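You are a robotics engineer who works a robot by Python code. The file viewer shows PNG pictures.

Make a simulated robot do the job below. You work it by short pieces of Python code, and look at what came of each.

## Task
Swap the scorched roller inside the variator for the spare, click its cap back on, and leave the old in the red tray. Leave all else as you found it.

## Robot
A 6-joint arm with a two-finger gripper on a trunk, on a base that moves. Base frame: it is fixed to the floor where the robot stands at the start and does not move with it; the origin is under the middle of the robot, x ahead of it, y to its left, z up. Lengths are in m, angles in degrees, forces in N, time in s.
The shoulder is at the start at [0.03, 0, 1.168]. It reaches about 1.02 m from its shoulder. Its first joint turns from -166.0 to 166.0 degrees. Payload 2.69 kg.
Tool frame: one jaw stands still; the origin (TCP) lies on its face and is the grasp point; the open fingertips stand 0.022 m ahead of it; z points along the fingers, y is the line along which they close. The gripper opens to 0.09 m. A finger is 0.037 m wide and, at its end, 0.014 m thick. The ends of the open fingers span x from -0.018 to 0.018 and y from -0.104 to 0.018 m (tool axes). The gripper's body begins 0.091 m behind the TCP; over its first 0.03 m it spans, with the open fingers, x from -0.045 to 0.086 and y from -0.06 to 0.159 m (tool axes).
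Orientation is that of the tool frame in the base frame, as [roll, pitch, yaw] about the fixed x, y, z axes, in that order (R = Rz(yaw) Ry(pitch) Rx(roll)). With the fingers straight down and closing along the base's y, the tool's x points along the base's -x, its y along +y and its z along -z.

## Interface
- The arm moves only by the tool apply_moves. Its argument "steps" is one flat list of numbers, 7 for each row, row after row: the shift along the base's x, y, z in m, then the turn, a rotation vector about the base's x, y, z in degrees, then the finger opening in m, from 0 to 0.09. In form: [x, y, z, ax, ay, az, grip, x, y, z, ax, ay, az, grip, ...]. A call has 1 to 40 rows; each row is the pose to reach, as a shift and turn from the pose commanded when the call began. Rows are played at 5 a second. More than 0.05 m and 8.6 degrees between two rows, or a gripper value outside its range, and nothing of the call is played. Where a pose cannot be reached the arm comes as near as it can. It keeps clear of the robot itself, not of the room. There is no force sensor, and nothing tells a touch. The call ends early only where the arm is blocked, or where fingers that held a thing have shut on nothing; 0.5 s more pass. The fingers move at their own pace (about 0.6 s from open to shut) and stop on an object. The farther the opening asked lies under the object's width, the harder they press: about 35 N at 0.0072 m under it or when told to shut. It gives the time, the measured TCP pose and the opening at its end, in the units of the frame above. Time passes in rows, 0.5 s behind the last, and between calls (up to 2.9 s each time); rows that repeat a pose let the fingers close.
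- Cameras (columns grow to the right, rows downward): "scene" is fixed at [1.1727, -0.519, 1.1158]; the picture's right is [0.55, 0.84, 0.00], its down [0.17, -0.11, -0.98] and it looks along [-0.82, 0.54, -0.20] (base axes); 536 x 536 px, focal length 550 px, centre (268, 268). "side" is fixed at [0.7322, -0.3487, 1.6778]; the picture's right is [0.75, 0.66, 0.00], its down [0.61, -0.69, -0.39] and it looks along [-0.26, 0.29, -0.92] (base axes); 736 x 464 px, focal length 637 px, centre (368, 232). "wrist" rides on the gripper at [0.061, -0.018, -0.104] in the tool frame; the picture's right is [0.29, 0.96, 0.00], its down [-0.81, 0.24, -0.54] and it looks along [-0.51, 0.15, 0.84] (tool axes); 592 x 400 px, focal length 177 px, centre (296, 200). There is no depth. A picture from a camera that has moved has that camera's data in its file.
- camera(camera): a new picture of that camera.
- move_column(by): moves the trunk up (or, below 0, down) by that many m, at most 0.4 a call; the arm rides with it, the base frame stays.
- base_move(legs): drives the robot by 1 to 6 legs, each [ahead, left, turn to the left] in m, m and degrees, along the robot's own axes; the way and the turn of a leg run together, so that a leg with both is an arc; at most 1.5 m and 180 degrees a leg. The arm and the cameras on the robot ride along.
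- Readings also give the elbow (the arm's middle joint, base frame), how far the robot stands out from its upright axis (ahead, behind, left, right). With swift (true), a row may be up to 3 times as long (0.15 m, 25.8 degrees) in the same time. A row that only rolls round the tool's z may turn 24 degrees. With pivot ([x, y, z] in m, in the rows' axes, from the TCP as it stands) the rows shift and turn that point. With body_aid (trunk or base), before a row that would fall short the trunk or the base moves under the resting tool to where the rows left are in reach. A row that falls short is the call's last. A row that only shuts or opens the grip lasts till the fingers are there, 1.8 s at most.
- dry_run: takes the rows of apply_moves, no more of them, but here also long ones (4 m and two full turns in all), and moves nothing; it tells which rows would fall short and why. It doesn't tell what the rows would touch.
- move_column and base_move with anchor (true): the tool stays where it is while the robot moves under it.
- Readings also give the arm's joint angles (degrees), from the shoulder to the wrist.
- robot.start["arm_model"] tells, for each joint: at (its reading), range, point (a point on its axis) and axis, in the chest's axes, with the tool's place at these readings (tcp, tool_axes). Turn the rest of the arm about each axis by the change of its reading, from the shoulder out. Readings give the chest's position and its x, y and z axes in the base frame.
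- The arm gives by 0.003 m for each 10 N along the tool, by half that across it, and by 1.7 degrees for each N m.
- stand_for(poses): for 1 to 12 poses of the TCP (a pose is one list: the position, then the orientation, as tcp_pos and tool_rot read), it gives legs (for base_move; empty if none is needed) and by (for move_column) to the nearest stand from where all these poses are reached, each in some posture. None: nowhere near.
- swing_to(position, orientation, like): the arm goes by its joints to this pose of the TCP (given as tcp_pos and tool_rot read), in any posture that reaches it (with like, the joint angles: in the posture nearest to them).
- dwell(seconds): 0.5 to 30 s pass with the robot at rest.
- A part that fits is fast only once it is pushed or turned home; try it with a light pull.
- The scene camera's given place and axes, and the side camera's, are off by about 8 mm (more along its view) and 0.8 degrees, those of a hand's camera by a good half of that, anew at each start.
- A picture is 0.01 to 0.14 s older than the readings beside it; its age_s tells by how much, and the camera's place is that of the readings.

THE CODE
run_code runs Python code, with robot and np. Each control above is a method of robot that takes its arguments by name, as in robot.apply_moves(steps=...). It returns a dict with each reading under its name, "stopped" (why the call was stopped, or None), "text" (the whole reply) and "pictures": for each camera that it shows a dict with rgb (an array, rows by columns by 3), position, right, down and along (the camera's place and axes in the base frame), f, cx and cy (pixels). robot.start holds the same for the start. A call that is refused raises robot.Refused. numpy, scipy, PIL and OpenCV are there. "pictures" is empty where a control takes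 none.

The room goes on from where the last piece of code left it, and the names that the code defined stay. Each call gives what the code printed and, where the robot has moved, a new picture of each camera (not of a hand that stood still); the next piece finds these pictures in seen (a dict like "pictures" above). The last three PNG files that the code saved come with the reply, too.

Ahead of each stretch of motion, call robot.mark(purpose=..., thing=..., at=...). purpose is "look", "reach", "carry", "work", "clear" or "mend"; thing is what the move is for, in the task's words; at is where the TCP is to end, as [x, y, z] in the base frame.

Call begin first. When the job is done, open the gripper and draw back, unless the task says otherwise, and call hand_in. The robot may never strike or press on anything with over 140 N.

Request:
begin()

```text
The code runs in /workdir/runs/start0.
clock: 0.0
tcp_pos: [0.3303, -0.3478, 0.9959]
tool_rot: [179.9, -0.2, 180.0]
width: 0.0902
joint angles: [49.2, 25.2, 0.0, 119.5, 0.0, 35.2, -49.2]
elbow: [0.1688, -0.1586, 1.5178]
trunk travel left (down, up): [-0.237, 0.303]
robot x, y, heading: [-0.0, -0.002, -0.1]
stands out: [0.416, 0.27, 0.27, 0.455]
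chest position: [0.0028, -0.0029, 1.1678]
chest axes: [[1.0, 0.0, -0.0019], [0.0, 1.0, 0.0018], [0.0019, -0.0018, 1.0]]
at 0 s; pictures: scene, wrist, side
```

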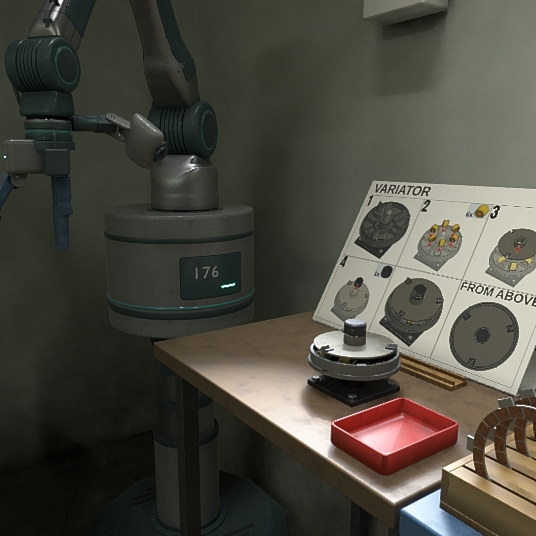

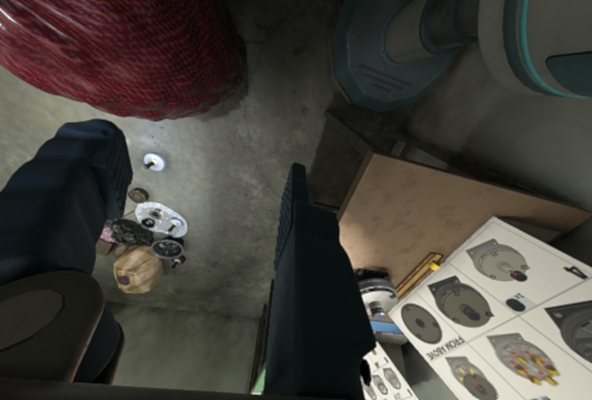

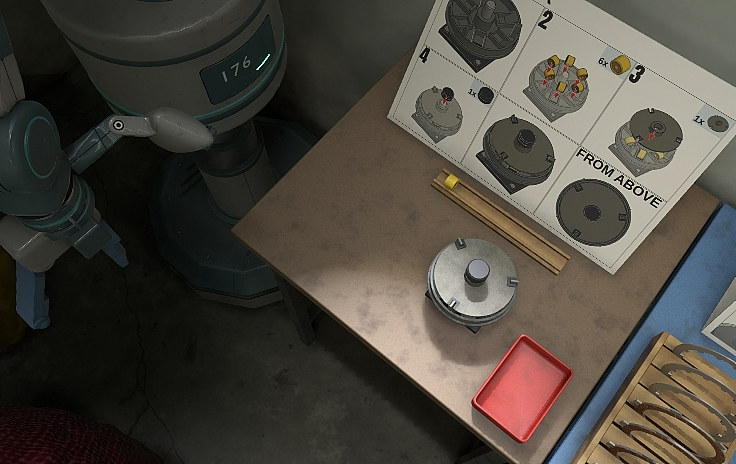

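```python
from PIL import Image
import cv2
print(robot.start.keys())
print(robot.start['arm_model'])
P=robot.start['pictures']
for k,v in P.items():
    print(k,{a:b for a,b in v.items() if a!='rgb'})
def crop(p,box,s,name):
    im=Image.fromarray(p['rgb'] if isinstance(p,dict) else p).crop(box)
    im=im.resize((int(im.width*s),int(im.height*s)),Image.BICUBIC); im.save(name)
crop(P['side'],(380,0,736,280),3.5,'a.png')
crop(P['side'],(400,150,600,350),5,'b.png')
crop(P['scene'],(290,170,536,420),4.5,'c.png')
```

```text
dict_keys(['stopped', 'text', 'clock', 'tcp_pos', 'tool_rot', 'width', 'joint angles', 'elbow', 'trunk travel left (down, up)', 'robot x, y, heading', 'stands out', 'chest position', 'chest axes', 'pictures', 'arm_model'])
{'at': [49.18, 25.22, 0.0, 119.5, 0.02, 35.21, -49.21], 'range': [[-164.0, 164.0], [-84.0, 118.0], [0.0, 0.0], [2.0, 147.0], [-164.0, 164.0], [-115.0, 115.0], [-172.0, 172.0]], 'point': [[0.0281, 0.0018, -0.1724], [0.0277, 0.0021, 0.0007], [0.0614, -0.0369, 0.1109], [0.1634, -0.1551, 0.3514], [0.2299, -0.2321, 0.2767], [0.3264, -0.3437, 0.0692], [0.3266, -0.3439, -0.0008]], 'axis': [[0.0019, -0.0018, -1.0], [0.7568, 0.6536, 0.0003], [0.0, 0.0, 0.0], [0.7568, 0.6536, 0.0003], [0.3791, -0.4386, -0.8148], [0.757, 0.6534, 0.0005], [0.0029, -0.0026, -1.0]], 'slides': [False, False, False, False, False, False, False], 'tcp': [0.3271, -0.3443, -0.1688], 'tool_axes': [[-1.0, -0.0002, -0.0029], [-0.0002, 1.0, -0.0026], [0.0029, -0.0026, -1.0]]}
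scene {'position': array([ 1.1727, -0.519 ,  1.1158]), 'right': array([0.5477, 0.8367, 0.    ]), 'down': array([ 0.1714, -0.1122, -0.9788]), 'along': array([-0.8189,  0.5361, -0.2049]), 'f': 550.5, 'cx': 268.0, 'cy': 268.0, 'age_s': 0.042}
wrist {'position': array([ 0.2697, -0.366 ,  1.0997]), 'right': array([-0.2877,  0.9578,  0.0012]), 'down': array([0.8095, 0.2425, 0.5347]), 'along': array([ 0.5119,  0.1548, -0.845 ]), 'f': 177.4, 'cx': 296.0, 'cy': 200.0, 'age_s': 0.036}
side {'position': array([ 0.7322, -0.3487,  1.6778]), 'right': array([0.7499, 0.6615, 0.    ]), 'down': array([ 0.61  , -0.6915, -0.387 ]), 'along': array([-0.256 ,  0.2903, -0.9221]), 'f': 637.4, 'cx': 368.0, 'cy': 232.0, 'age_s': 0.025}
at 0 s; pictures: a.png, b.png, c.png
```

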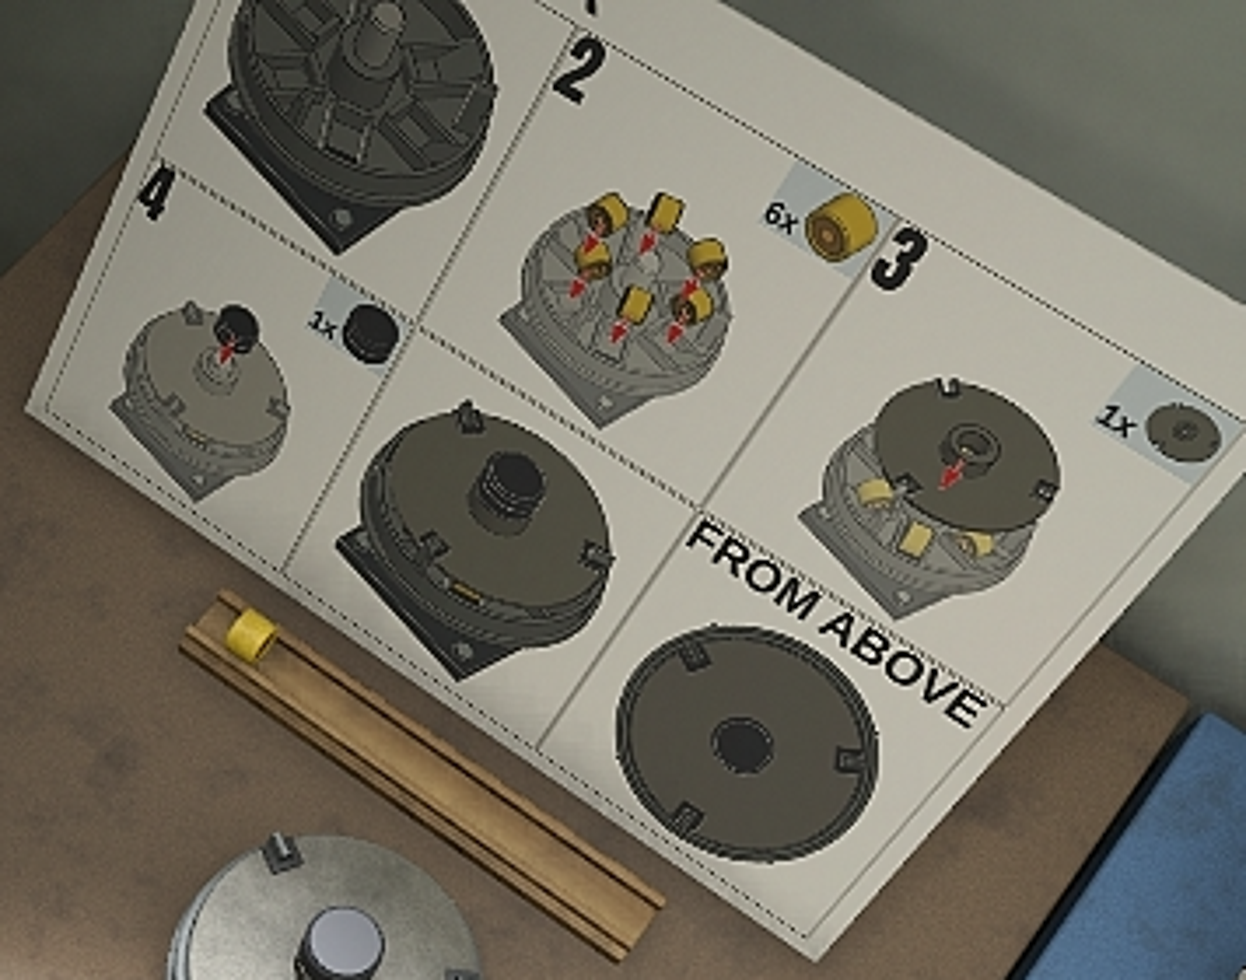

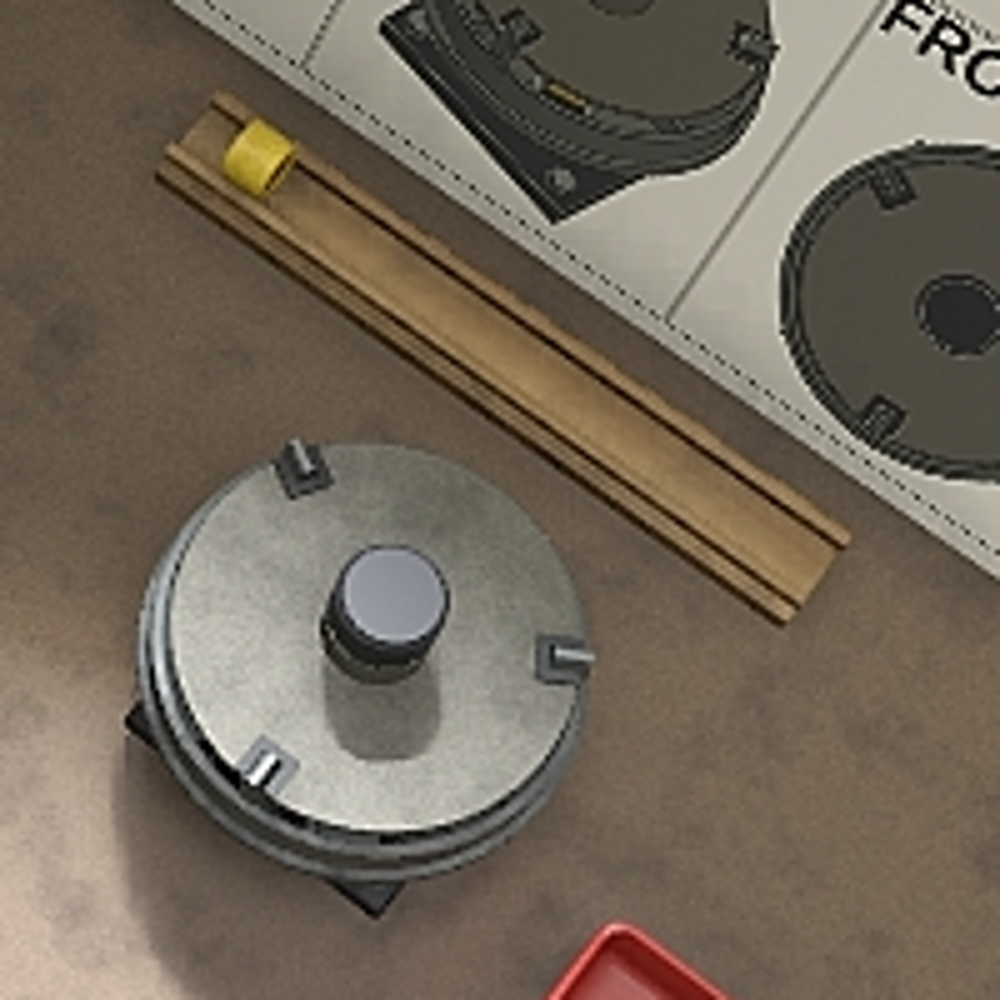

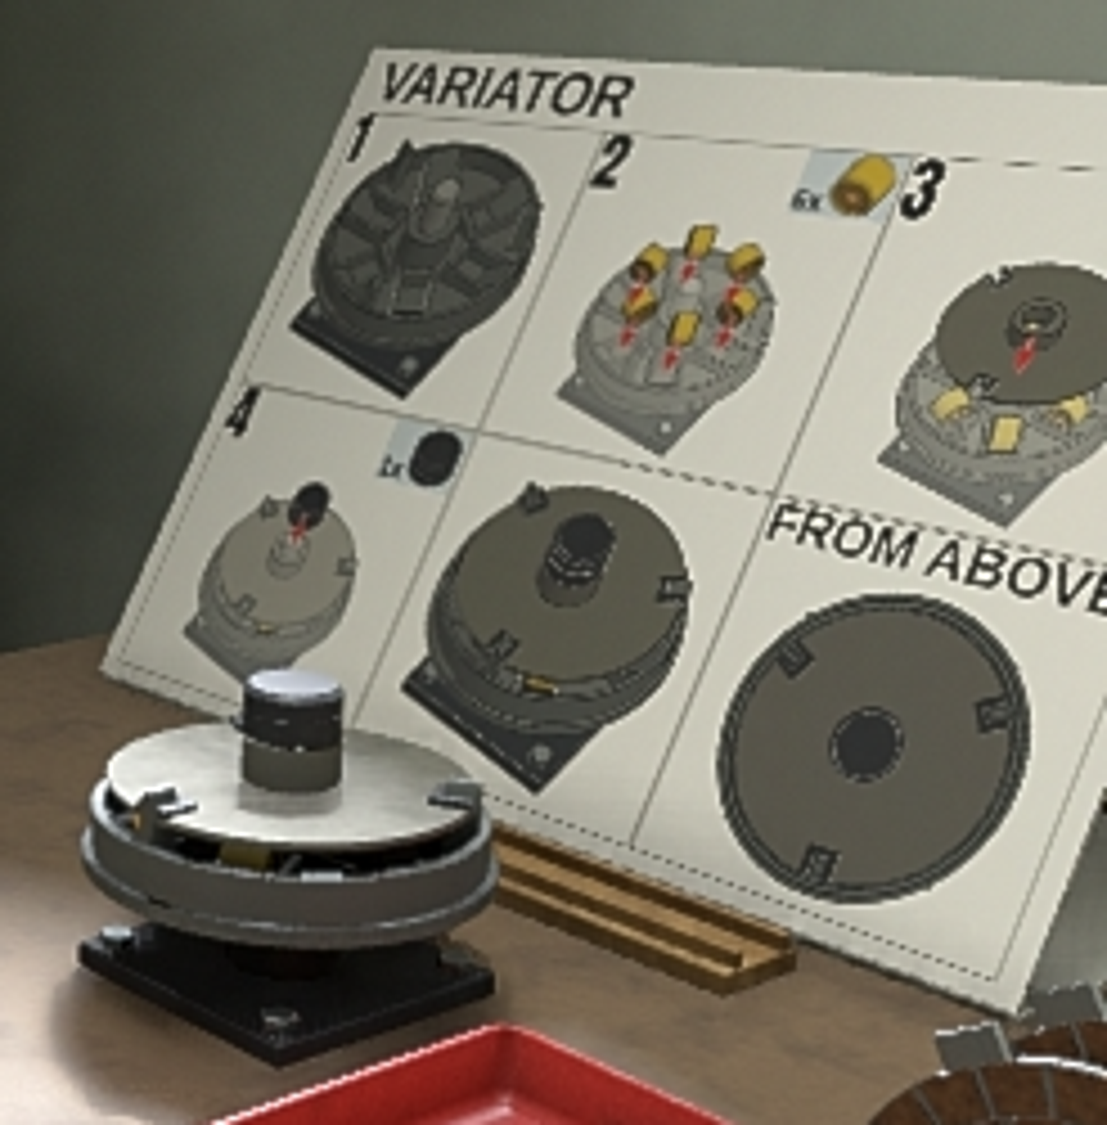

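```python
def avg(cam,n=8):
    ps=[robot.camera(camera=cam)['pictures'][cam] for _ in range(n)]
    p=dict(ps[-1]); p['rgb']=np.clip(np.mean([q['rgb'].astype(float) for q in ps],0)+.5,0,255).astype(np.uint8)
    return p
S0=avg('scene');D0=avg('side');W0=avg('wrist',4)
from PIL import ImageDraw
def cropg(p,box,s,name,step=10,gam=1.0,pts=None):
    a=p['rgb'] if isinstance(p,dict) else p
    a=(255*(a/255.)**gam).astype(np.uint8)
    im=Image.fromarray(a).crop(box)
    im=im.resize((int(im.width*s),int(im.height*s)),Image.BICUBIC)
    d=ImageDraw.Draw(im)
    for x in range((box[0]//step+1)*step,box[2],step):
        X=(x-box[0])*s; d.line([X,0,X,8],fill=(0,255,0)); d.text((X-8,10),str(x),fill=(0,255,0))
    for y in range((box[1]//step+1)*step,box[3],step):
        Y=(y-box[1])*s; d.line([0,Y,8,Y],fill=(0,255,0)); d.text((10,Y-5),str(y),fill=(0,255,0))
    if pts is not None:
        for q in pts:
            X=(q[0]-box[0])*s;Y=(q[1]-box[1])*s
            d.ellipse([X-1.5,Y-1.5,X+1.5,Y+1.5],fill=(255,0,255))
    im.save(name)
cropg(S0,(295,305,415,415),9,'a.png',gam=.7)
cropg(D0,(415,225,535,345),9,'b.png',gam=.7)
cropg(D0,(420,0,620,140),6,'c.png',gam=.7)
print(robot.camera(camera='side')['clock'] if 'clock' in robot.camera(camera='side') else '')
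```

```text
at 0 s; pictures: a.png, b.png, c.png
```

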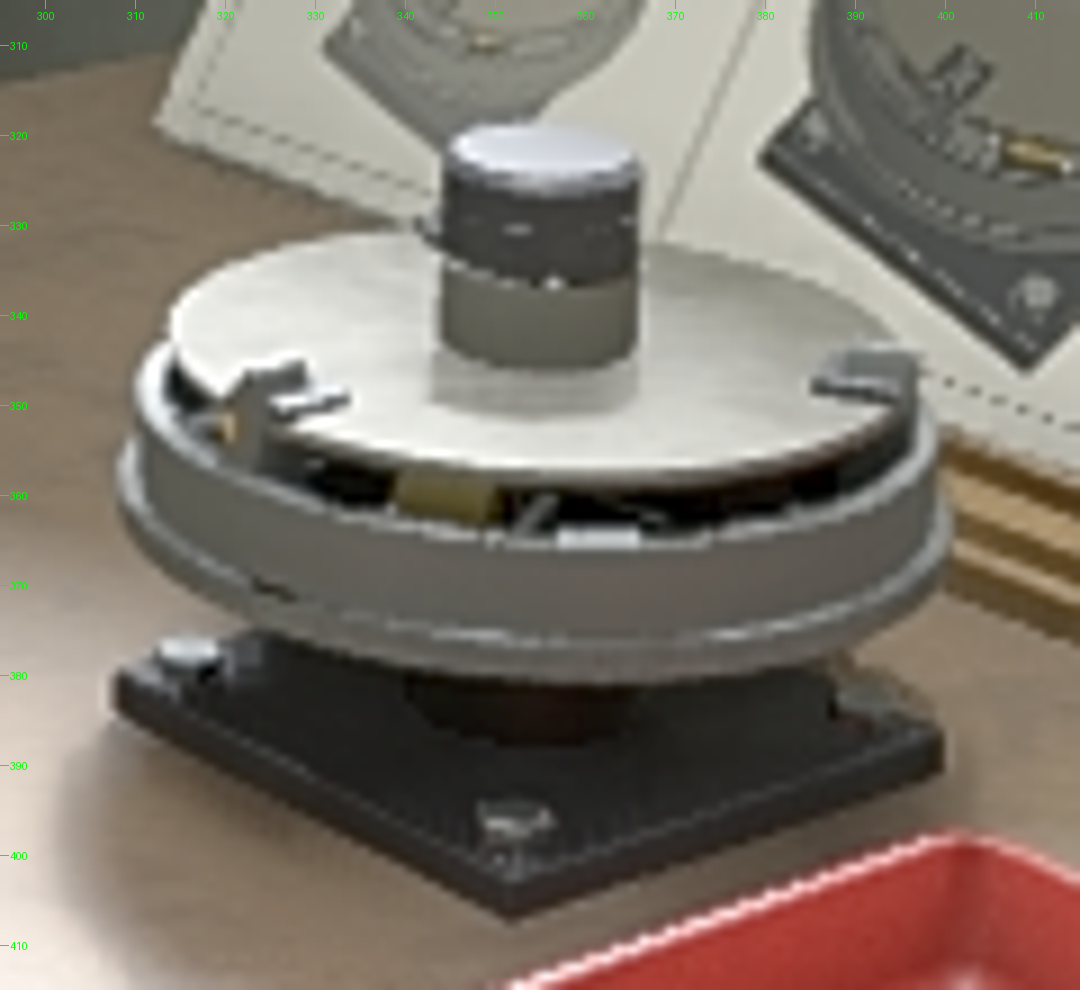

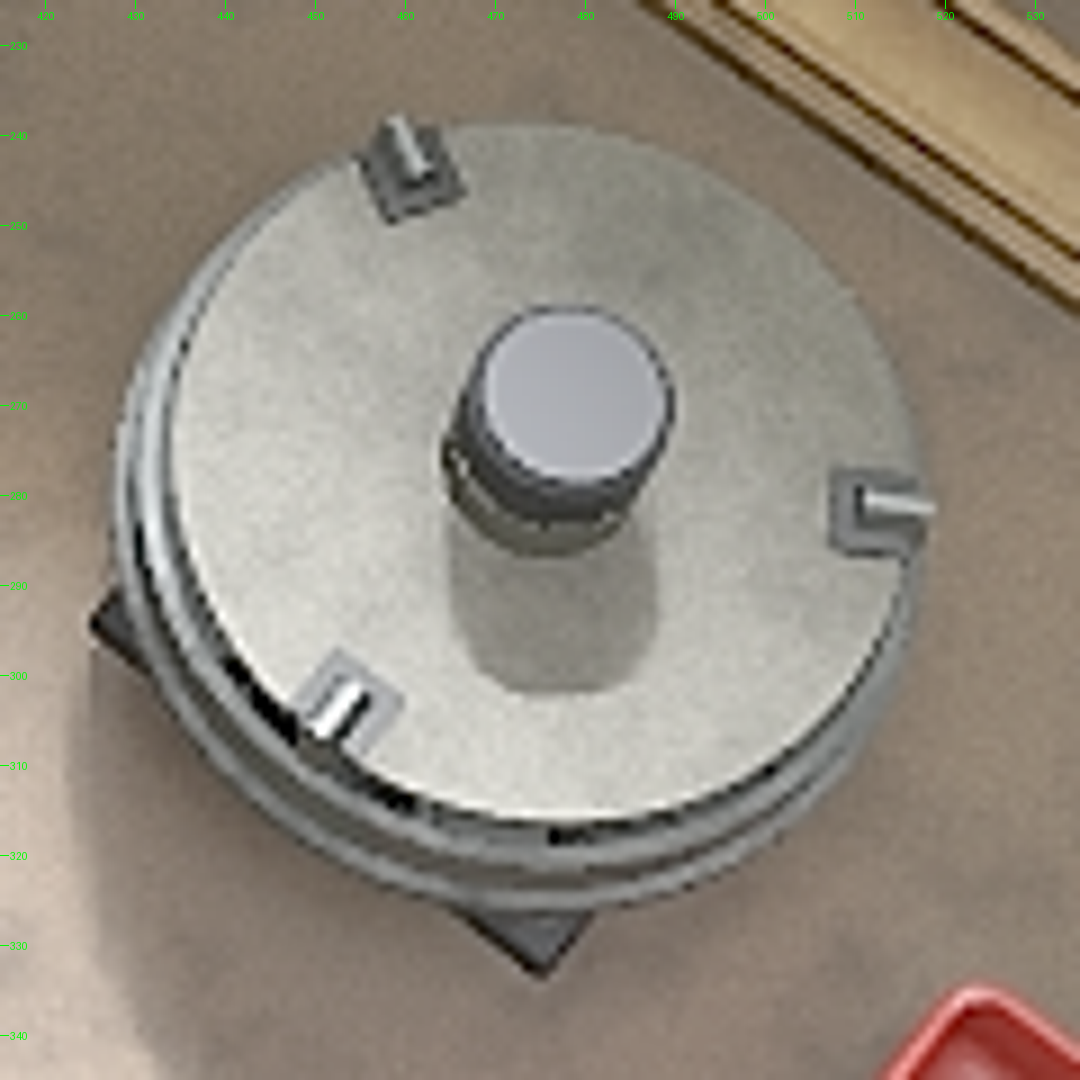

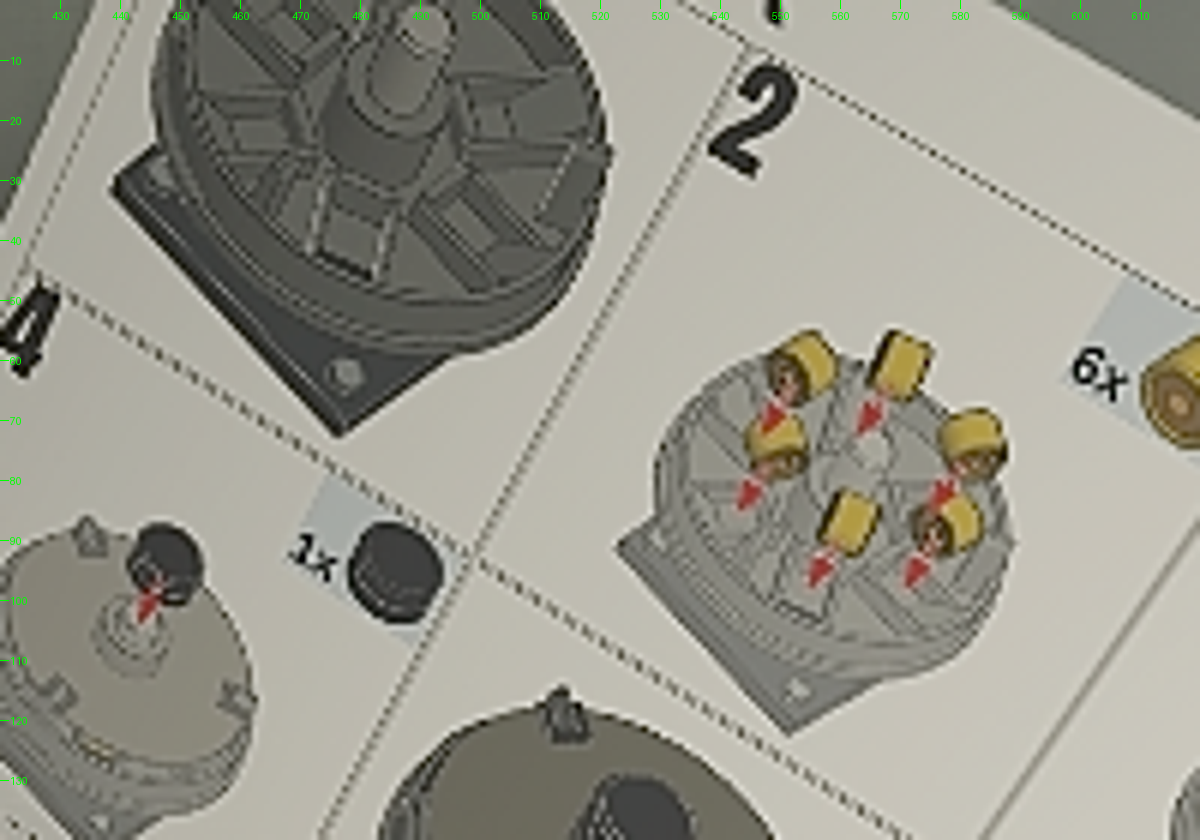

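```python
def ray(p,u,v):
    d=np.array(p['along'])+np.array(p['right'])*(u-p['cx'])/p['f']+np.array(p['down'])*(v-p['cy'])/p['f']
    return np.array(p['position']),d/np.linalg.norm(d)
def tri(*obs):
    A=np.zeros((3,3));b=np.zeros(3);R=[]
    for p,u,v in obs:
        o,d=ray(p,u,v);M=np.eye(3)-np.outer(d,d);A+=M;b+=M@o;R.append((o,M))
    x=np.linalg.solve(A,b)
    return x,[float(np.linalg.norm(M@(x-o))) for o,M in R]
def proj(p,X):
    X=np.asarray(X)-p['position']
    z=X@p['along']
    return np.stack([p['cx']+p['f']*(X@p['right'])/z,p['cy']+p['f']*(X@p['down'])/z],-1)
def onz(p,u,v,z):
    o,d=ray(p,u,v);return o+d*(z-o[2])/d[2]
np.set_printoptions(precision=4,suppress=True,linewidth=150)
M={'captop':((355.2,322),(478.7,268.7)),'platec':((354.8,343.3),(475.3,276.5)),'basecorner_top':((352,403),(475.3,332.3)),'basecorner2':((307.6,380),(425.2,293.5)),
'ribR':((396.8,344.3),(518.8,281.4)),'ribL':((322,346.8),(450.8,306.3)),'tablecorner':((152.5,343.5),(231.5,229.5)),'sheetBL':((312,319),(387,117.5)),'sheetBR':((516,394.5),(613.5,274.5)),'rail_end':((466.5,380),(570,258))}
for k,(a,b) in M.items(): print(k,*tri((S0,*a),(D0,*b)))
cropg(S0,(300,350,536,536),5,'a.png',gam=.7)
cropg(D0,(420,155,580,290),7,'b.png',gam=.7)
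cropg(W0,(320,140,592,400),4.5,'c.png',gam=.7)
```

```text
captop [ 0.6579 -0.0468  0.8993] [0.0007983756157101536, 0.0007983756157100834]
platec [ 0.6586 -0.0472  0.8702] [0.0010177413003963547, 0.0010177413003964225]
basecorner_top [ 0.7034 -0.0903  0.8149] [0.0015201097793624328, 0.0015201097793625313]
basecorner2 [ 0.6162 -0.0925  0.814 ] [0.001687823056654542, 0.0016878230566546636]
ribR [ 0.706  -0.018   0.8775] [0.00017674791813039373, 0.00017674791813035383]
ribL [ 0.6602 -0.1033  0.8771] [0.0007627541055209589, 0.0007627541055209484]
tablecorner [ 0.3352 -0.2034  0.804 ] [0.0018052178797717303, 0.001805217879771685]
sheetBL [0.3829 0.0955 0.8084] [0.001531305406664348, 0.0015313054066643564]
sheetBR [0.7986 0.1054 0.8138] [0.0008101250191254251, 0.0008101250191253228]
rail_end [0.7382 0.0845 0.8165] [6.719684418553625e-05, 6.719684418546349e-05]
at 0 s; pictures: a.png, b.png, c.png
```

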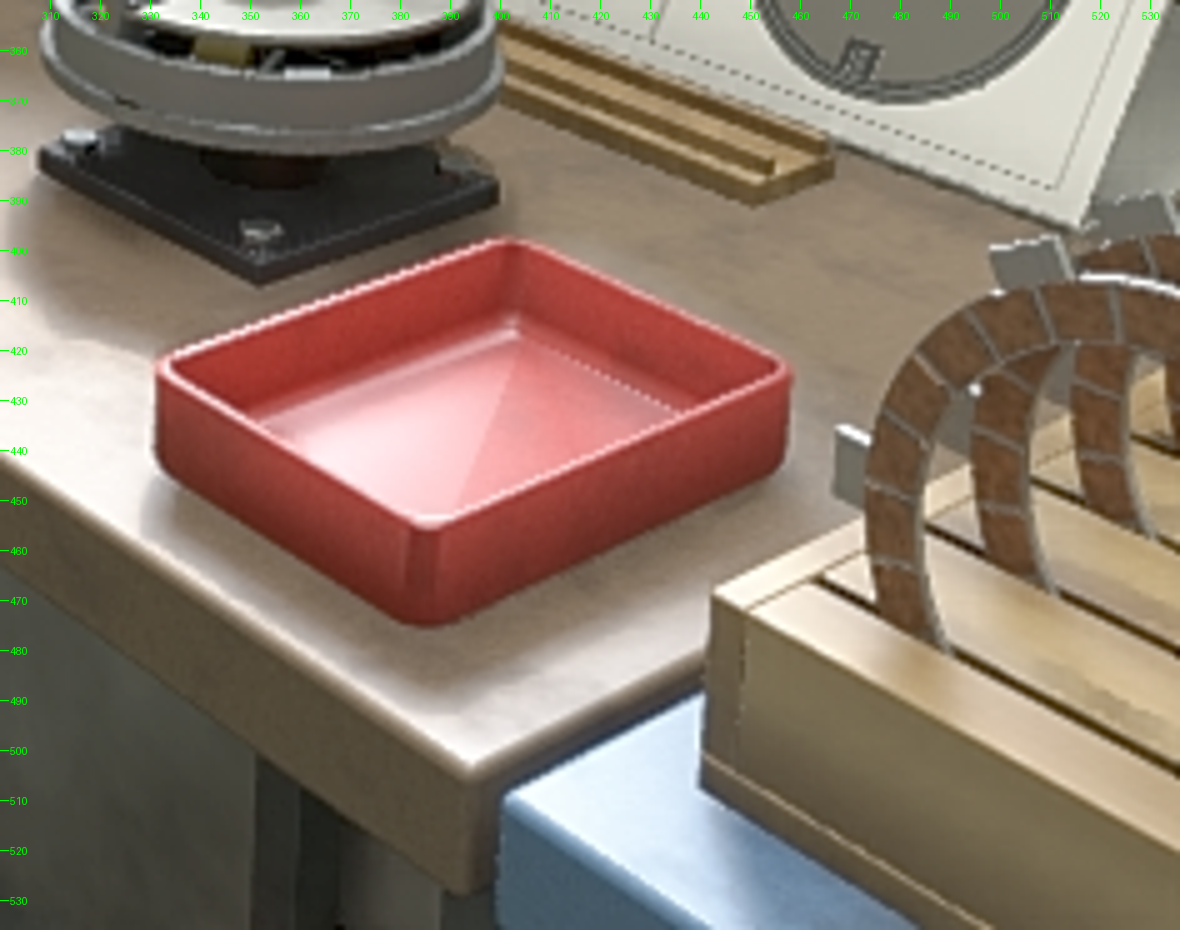

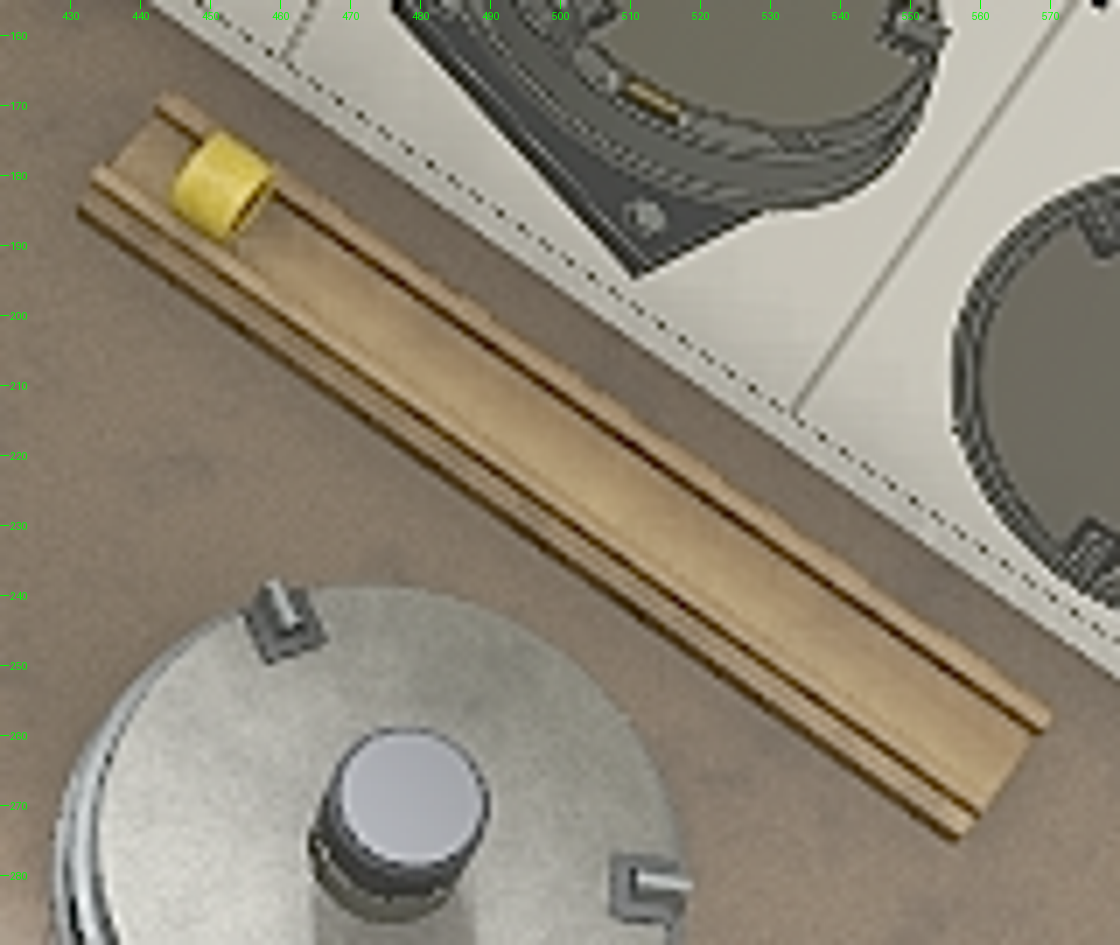

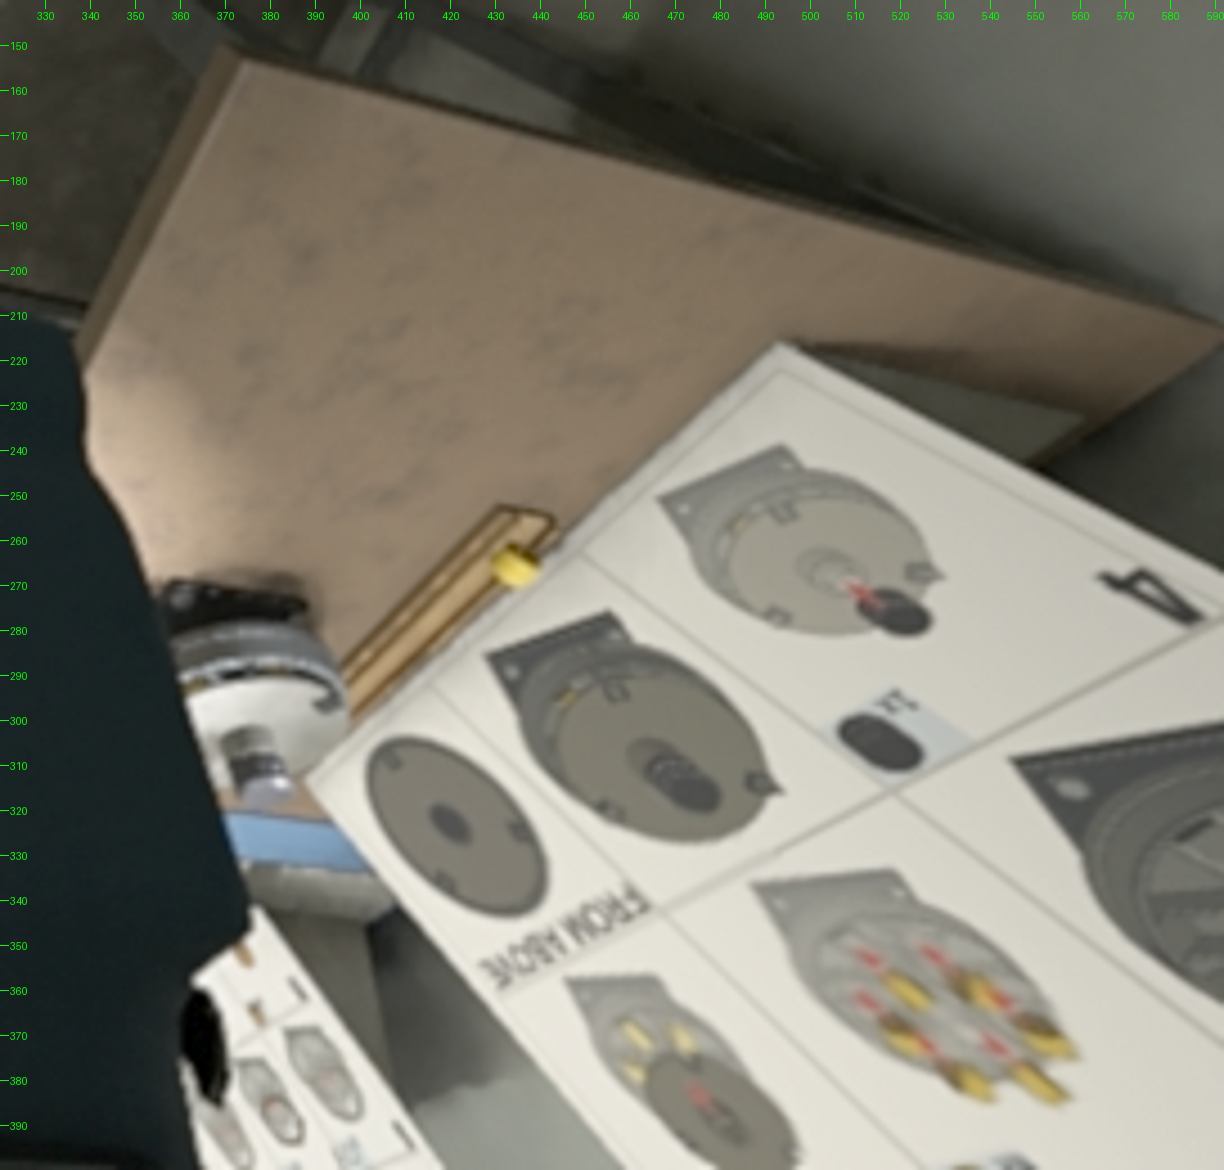

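```python
from scipy.spatial.transform import Rotation as Rot
def RR(rpy): return Rot.from_euler('xyz',rpy,degrees=True).as_matrix()
st=robot.start
T0=np.array(st['tcp_pos']);R0=RR(st['tool_rot'])
tp=np.array([[0,0,0],[0,0,.022],[0,-.09,0],[0,-.09,.022],[0,-.104,.022],[0,.014,.022],[.018,0,.022],[-.018,0,.022],[0,0,-.091],[0,0.159,-.091],[0,0.159,-.121],[0,-.06,-.091],[.061,-.018,-.104]])
wp=T0+tp@R0.T
cropg(S0,(0,0,220,280),4,'a.png',gam=.5,pts=proj(S0,wp),step=20)
cropg(D0,(0,60,240,360),4,'b.png',gam=.5,pts=proj(D0,wp),step=20)
cropg(W0,(0,80,420,400),3,'c.png',gam=.45,pts=proj(W0,wp[:8]),step=20)
```

```text
at 0 s; pictures: a.png, b.png, c.png
```

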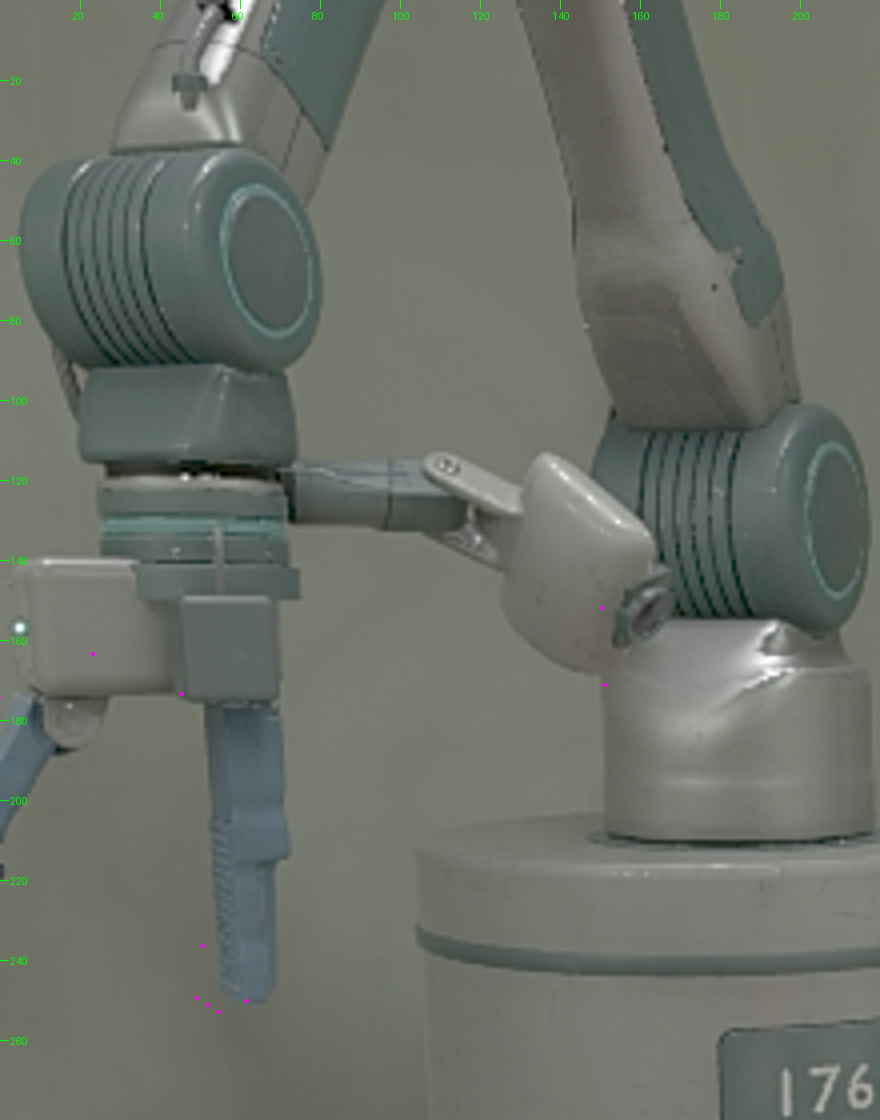

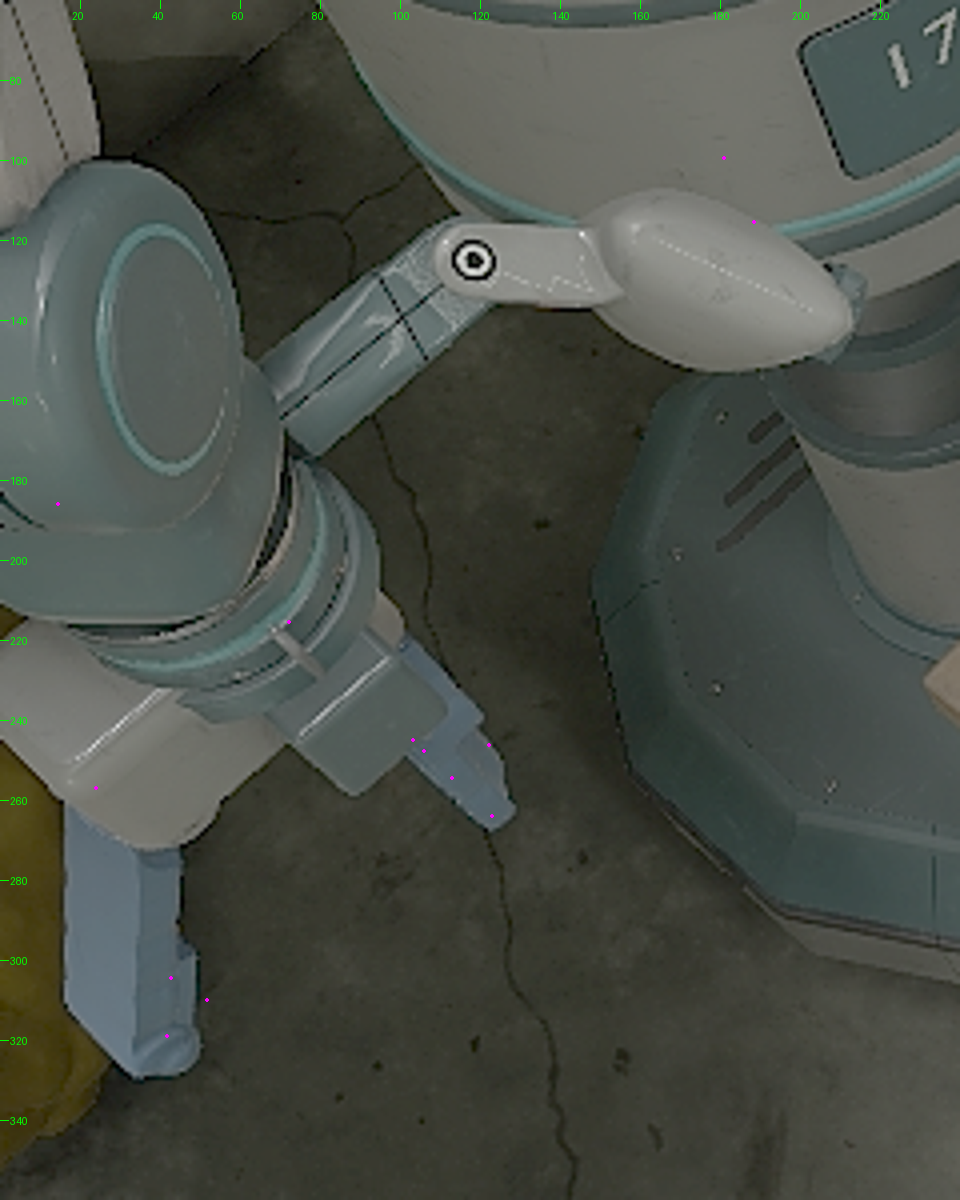

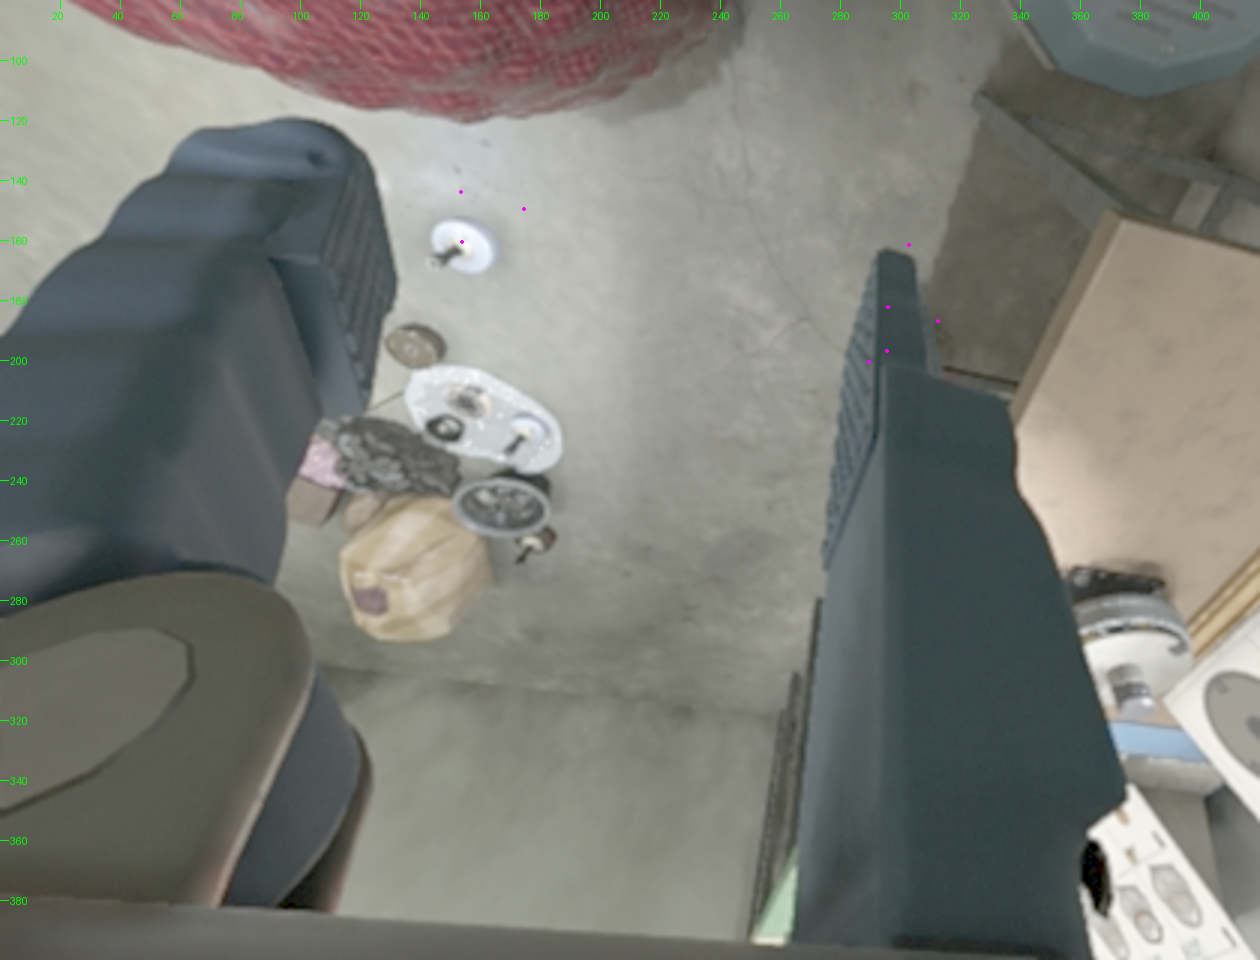

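```python
print('sheet TL candidates');
o,d=ray(S0,373,180.5)
t=(0.378-o[0])/d[0];print(o+d*t)
print('tray',[tri((S0,*a),(D0,*b))[0] for a,b in [((402,398),(524,335.5)),((331.5,423.5),(472.5,403)),((385.5,455),(522,442)),((458,424),(572.5,371))]])
print('spare',onz(D0,451.7,181.3,.822), tri((D0,451.7,181.3),(W0,434.5,265.5)))
for k,w in {'tablecorner':(373.5,153),'sheetBL':(493.5,216),'sheetBR':(387.5,313),'captop':(379.5,315.5)}.items():
    X=tri((S0,*M[k][0]),(D0,*M[k][1]))[0];print(k,proj(W0,X),w)
from scipy.interpolate import CubicSpline
CMD={'p':T0.copy(),'R':RR([180,0,180]),'g':0.09}
RD=RR([180,0,180])
def Ryaw(a): return Rot.from_euler('z',a,degrees=True).as_matrix()@RD
def plan(wps,v=0.03,w=7.0,blend=0.03,hold=0,minrows=2):
    # wps: list of (pos, R or None, grip or None); smooth path with rounded corners
    P=[CMD['p'].copy()];Q=[np.zeros(3)];G=[CMD['g']]
    for p,R,g in wps:
        P.append(np.array(p,float));Q.append(Q[-1] if R is None else Rot.from_matrix(R@CMD['R'].T).as_rotvec(degrees=True));G.append(G[-1] if g is None else g)
    X=np.c_[np.array(P)-CMD['p'],np.array(Q),np.array(G)]
    pts=[X[0]]
    for i in range(1,len(X)-1):
        a,b,c=X[i-1],X[i],X[i+1]
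        la=np.linalg.norm((b-a)[:3]);lc=np.linalg.norm((c-b)[:3])
        s=b+(a-b)*min(.5,blend/max(la,1e-6));e=b+(c-b)*min(.5,blend/max(lc,1e-6))
        for t in np.linspace(0,1,12): pts.append((1-t)**2*s+2*t*(1-t)*b+t*t*e)
    pts.append(X[-1]);pts=np.array(pts)
    dd=np.diff(pts,axis=0)
    L=np.r_[0,np.cumsum(np.maximum(np.maximum(np.linalg.norm(dd[:,:3],axis=1)/v,np.linalg.norm(dd[:,3:6],axis=1)/w),1e-9))]
    n=max(minrows,1)
    while True:
        k=np.arange(n);sp=np.minimum(1,np.minimum((k+1)/3,(n-k)/3))
        if sp.sum()>=L[-1]:break
        n+=1
    s=np.cumsum(sp)/sp.sum()*L[-1]
    rows=np.stack([np.interp(s,L,pts[:,j]) for j in range(7)],1)
    if hold: rows=np.r_[rows,np.repeat(rows[-1:],hold,0)]
    return rows
LOG=[]
def play(rows):
    rows=np.array(rows,float)
    r=robot.apply_moves(steps=[float(x) for x in rows.ravel()])
    CMD['p']=CMD['p']+rows[-1,:3];CMD['R']=Rot.from_rotvec(rows[-1,3:6],degrees=True).as_matrix()@CMD['R'];CMD['g']=rows[-1,6]
    LOG.append((dict(CMD),r))
    print('rows',len(rows),'stopped',r['stopped'],'cmd',CMD['p'],'tcp',r['tcp_pos'],'d(mm)',np.round((np.array(r['tcp_pos'])-CMD['p'])*1e3,1),'rot',r['tool_rot'],'w',r['width'])
    return r
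def go(wps,**k): return play(plan(wps,**k))
rows=plan([((0.60,-0.06,0.996),None,0.055),((0.652,-0.030,0.965),None,0.05)],v=0.04,blend=0.05)
print(rows); print(robot.dry_run(steps=[float(x) for x in rows.ravel()])['text'])
```

```text
sheet TL candidates
[0.378  0.2455 1.063 ]
tray [array([ 0.755 , -0.0573,  0.8335]), array([ 0.7589, -0.1711,  0.8348]), array([ 0.8352, -0.168 ,  0.8348]), array([ 0.8311, -0.0532,  0.8324])]
spare [0.5344 0.0662 0.822 ] (array([0.5307, 0.0727, 0.8121]), [0.0018781816538257525, 0.0018781816538256124])
tablecorner [374.5322 162.251 ] (373.5, 153)
sheetBL [489.2354 222.5851] (493.5, 216)
sheetBR [386.6398 318.0939] (387.5, 313)
captop [378.3361 320.8899] (379.5, 315.5)
[[ 0.0087  0.0093  0.      0.      0.      0.      0.0889]
 [ 0.0262  0.028   0.      0.      0.      0.      0.0866]
 [ 0.0524  0.0559  0.      0.      0.      0.      0.0832]
 [ 0.0786  0.0839  0.      0.      0.      0.      0.0798]
 [ 0.1048  0.1119  0.      0.      0.      0.      0.0764]
 [ 0.131   0.1398  0.      0.      0.      0.      0.073 ]
 [ 0.1572  0.1678  0.0001  0.      0.      0.      0.0696]
 [ 0.1834  0.1958  0.0001  0.      0.      0.      0.0662]
 [ 0.2097  0.2237  0.0001  0.      0.      0.      0.0628]
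 [ 0.2359  0.2517  0.0001  0.      0.      0.      0.0594]
 [ 0.2631  0.2784 -0.0027  0.      0.      0.      0.056 ]
 [ 0.2922  0.3007 -0.0134  0.      0.      0.      0.0528]
 [ 0.3119  0.3121 -0.025   0.      0.      0.      0.0509]
 [ 0.3217  0.3178 -0.0309  0.      0.      0.      0.05  ]]
every row is in reach
at 0 s; pictures: scene, wrist, side
```

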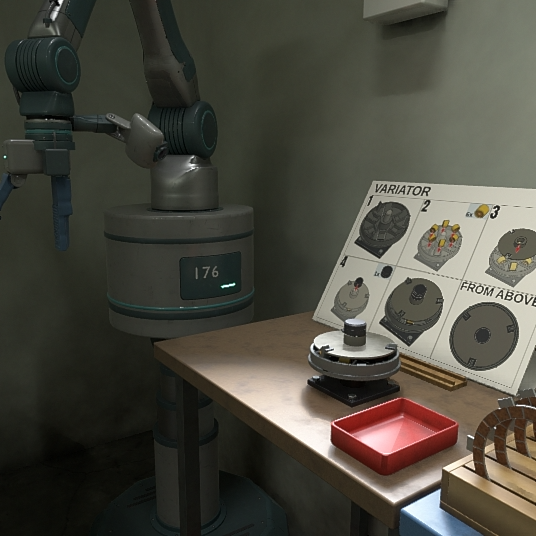

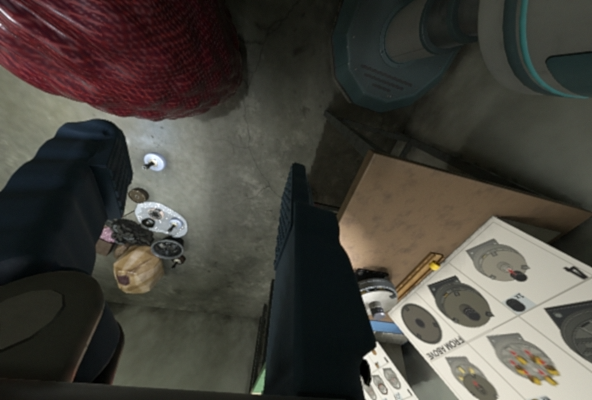

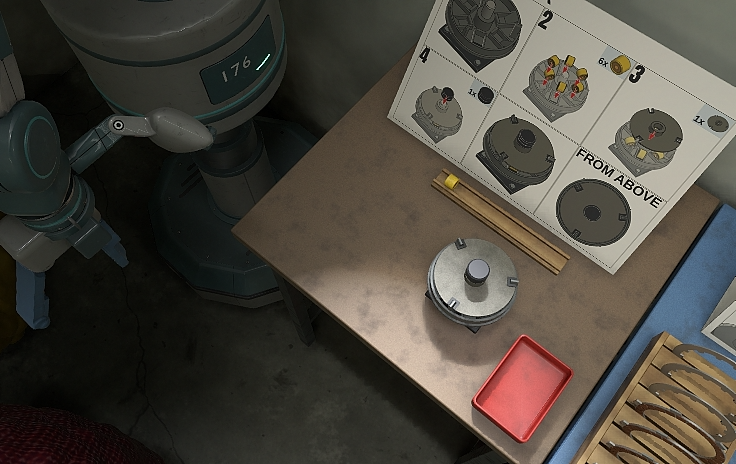

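```python
robot.mark(purpose='reach',thing='variator cap',at=[0.652,-0.036,0.908])
r=go([((0.60,-0.07,0.996),None,0.05),((0.650,-0.034,0.962),None,0.046)],v=0.04,blend=0.05)
print(r['text'])
def snap(n=6): return avg('scene',n),avg('side',n),avg('wrist',n)
V={0:(S0,D0,W0,robot.start)}
S1,D1,W1=snap();V[1]=(S1,D1,W1,r)
cropg(S1,(280,170,440,415),4.5,'a.png',gam=.6)
cropg(D1,(400,150,600,350),5,'b.png',gam=.6)
cropg(W1,(160,100,440,330),4.3,'c.png',gam=.6)
```

```text
rows 14 stopped None cmd [ 0.65  -0.034  0.962] tcp [0.6511, -0.0321, 0.9636] d(mm) [1.1 1.9 1.6] rot [180.0, 0.1, 179.8] w 0.0449
clock: 4.2
tcp_pos: [0.6511, -0.0321, 0.9636]
tool_rot: [180.0, 0.1, 179.8]
width: 0.0449
joint angles: [3.0, 44.8, 0.0, 87.6, 0.2, 47.4, -2.9]
elbow: [0.3429, -0.0148, 1.4281]
joints allow a turn about the tool's z of: [170.0, -170.0]
trunk travel left (down, up): [-0.237, 0.303]
robot x, y, heading: [-0.0, -0.002, -0.1]
stands out: [0.736, 0.27, 0.27, 0.27]
chest position: [0.0039, -0.0002, 1.1665]
chest axes: [[1.0, 0.0, -0.0036], [0.0, 1.0, 0.0002], [0.0036, -0.0002, 1.0]]
at 4 s; pictures: scene, wrist, side, a.png, b.png, c.png
```

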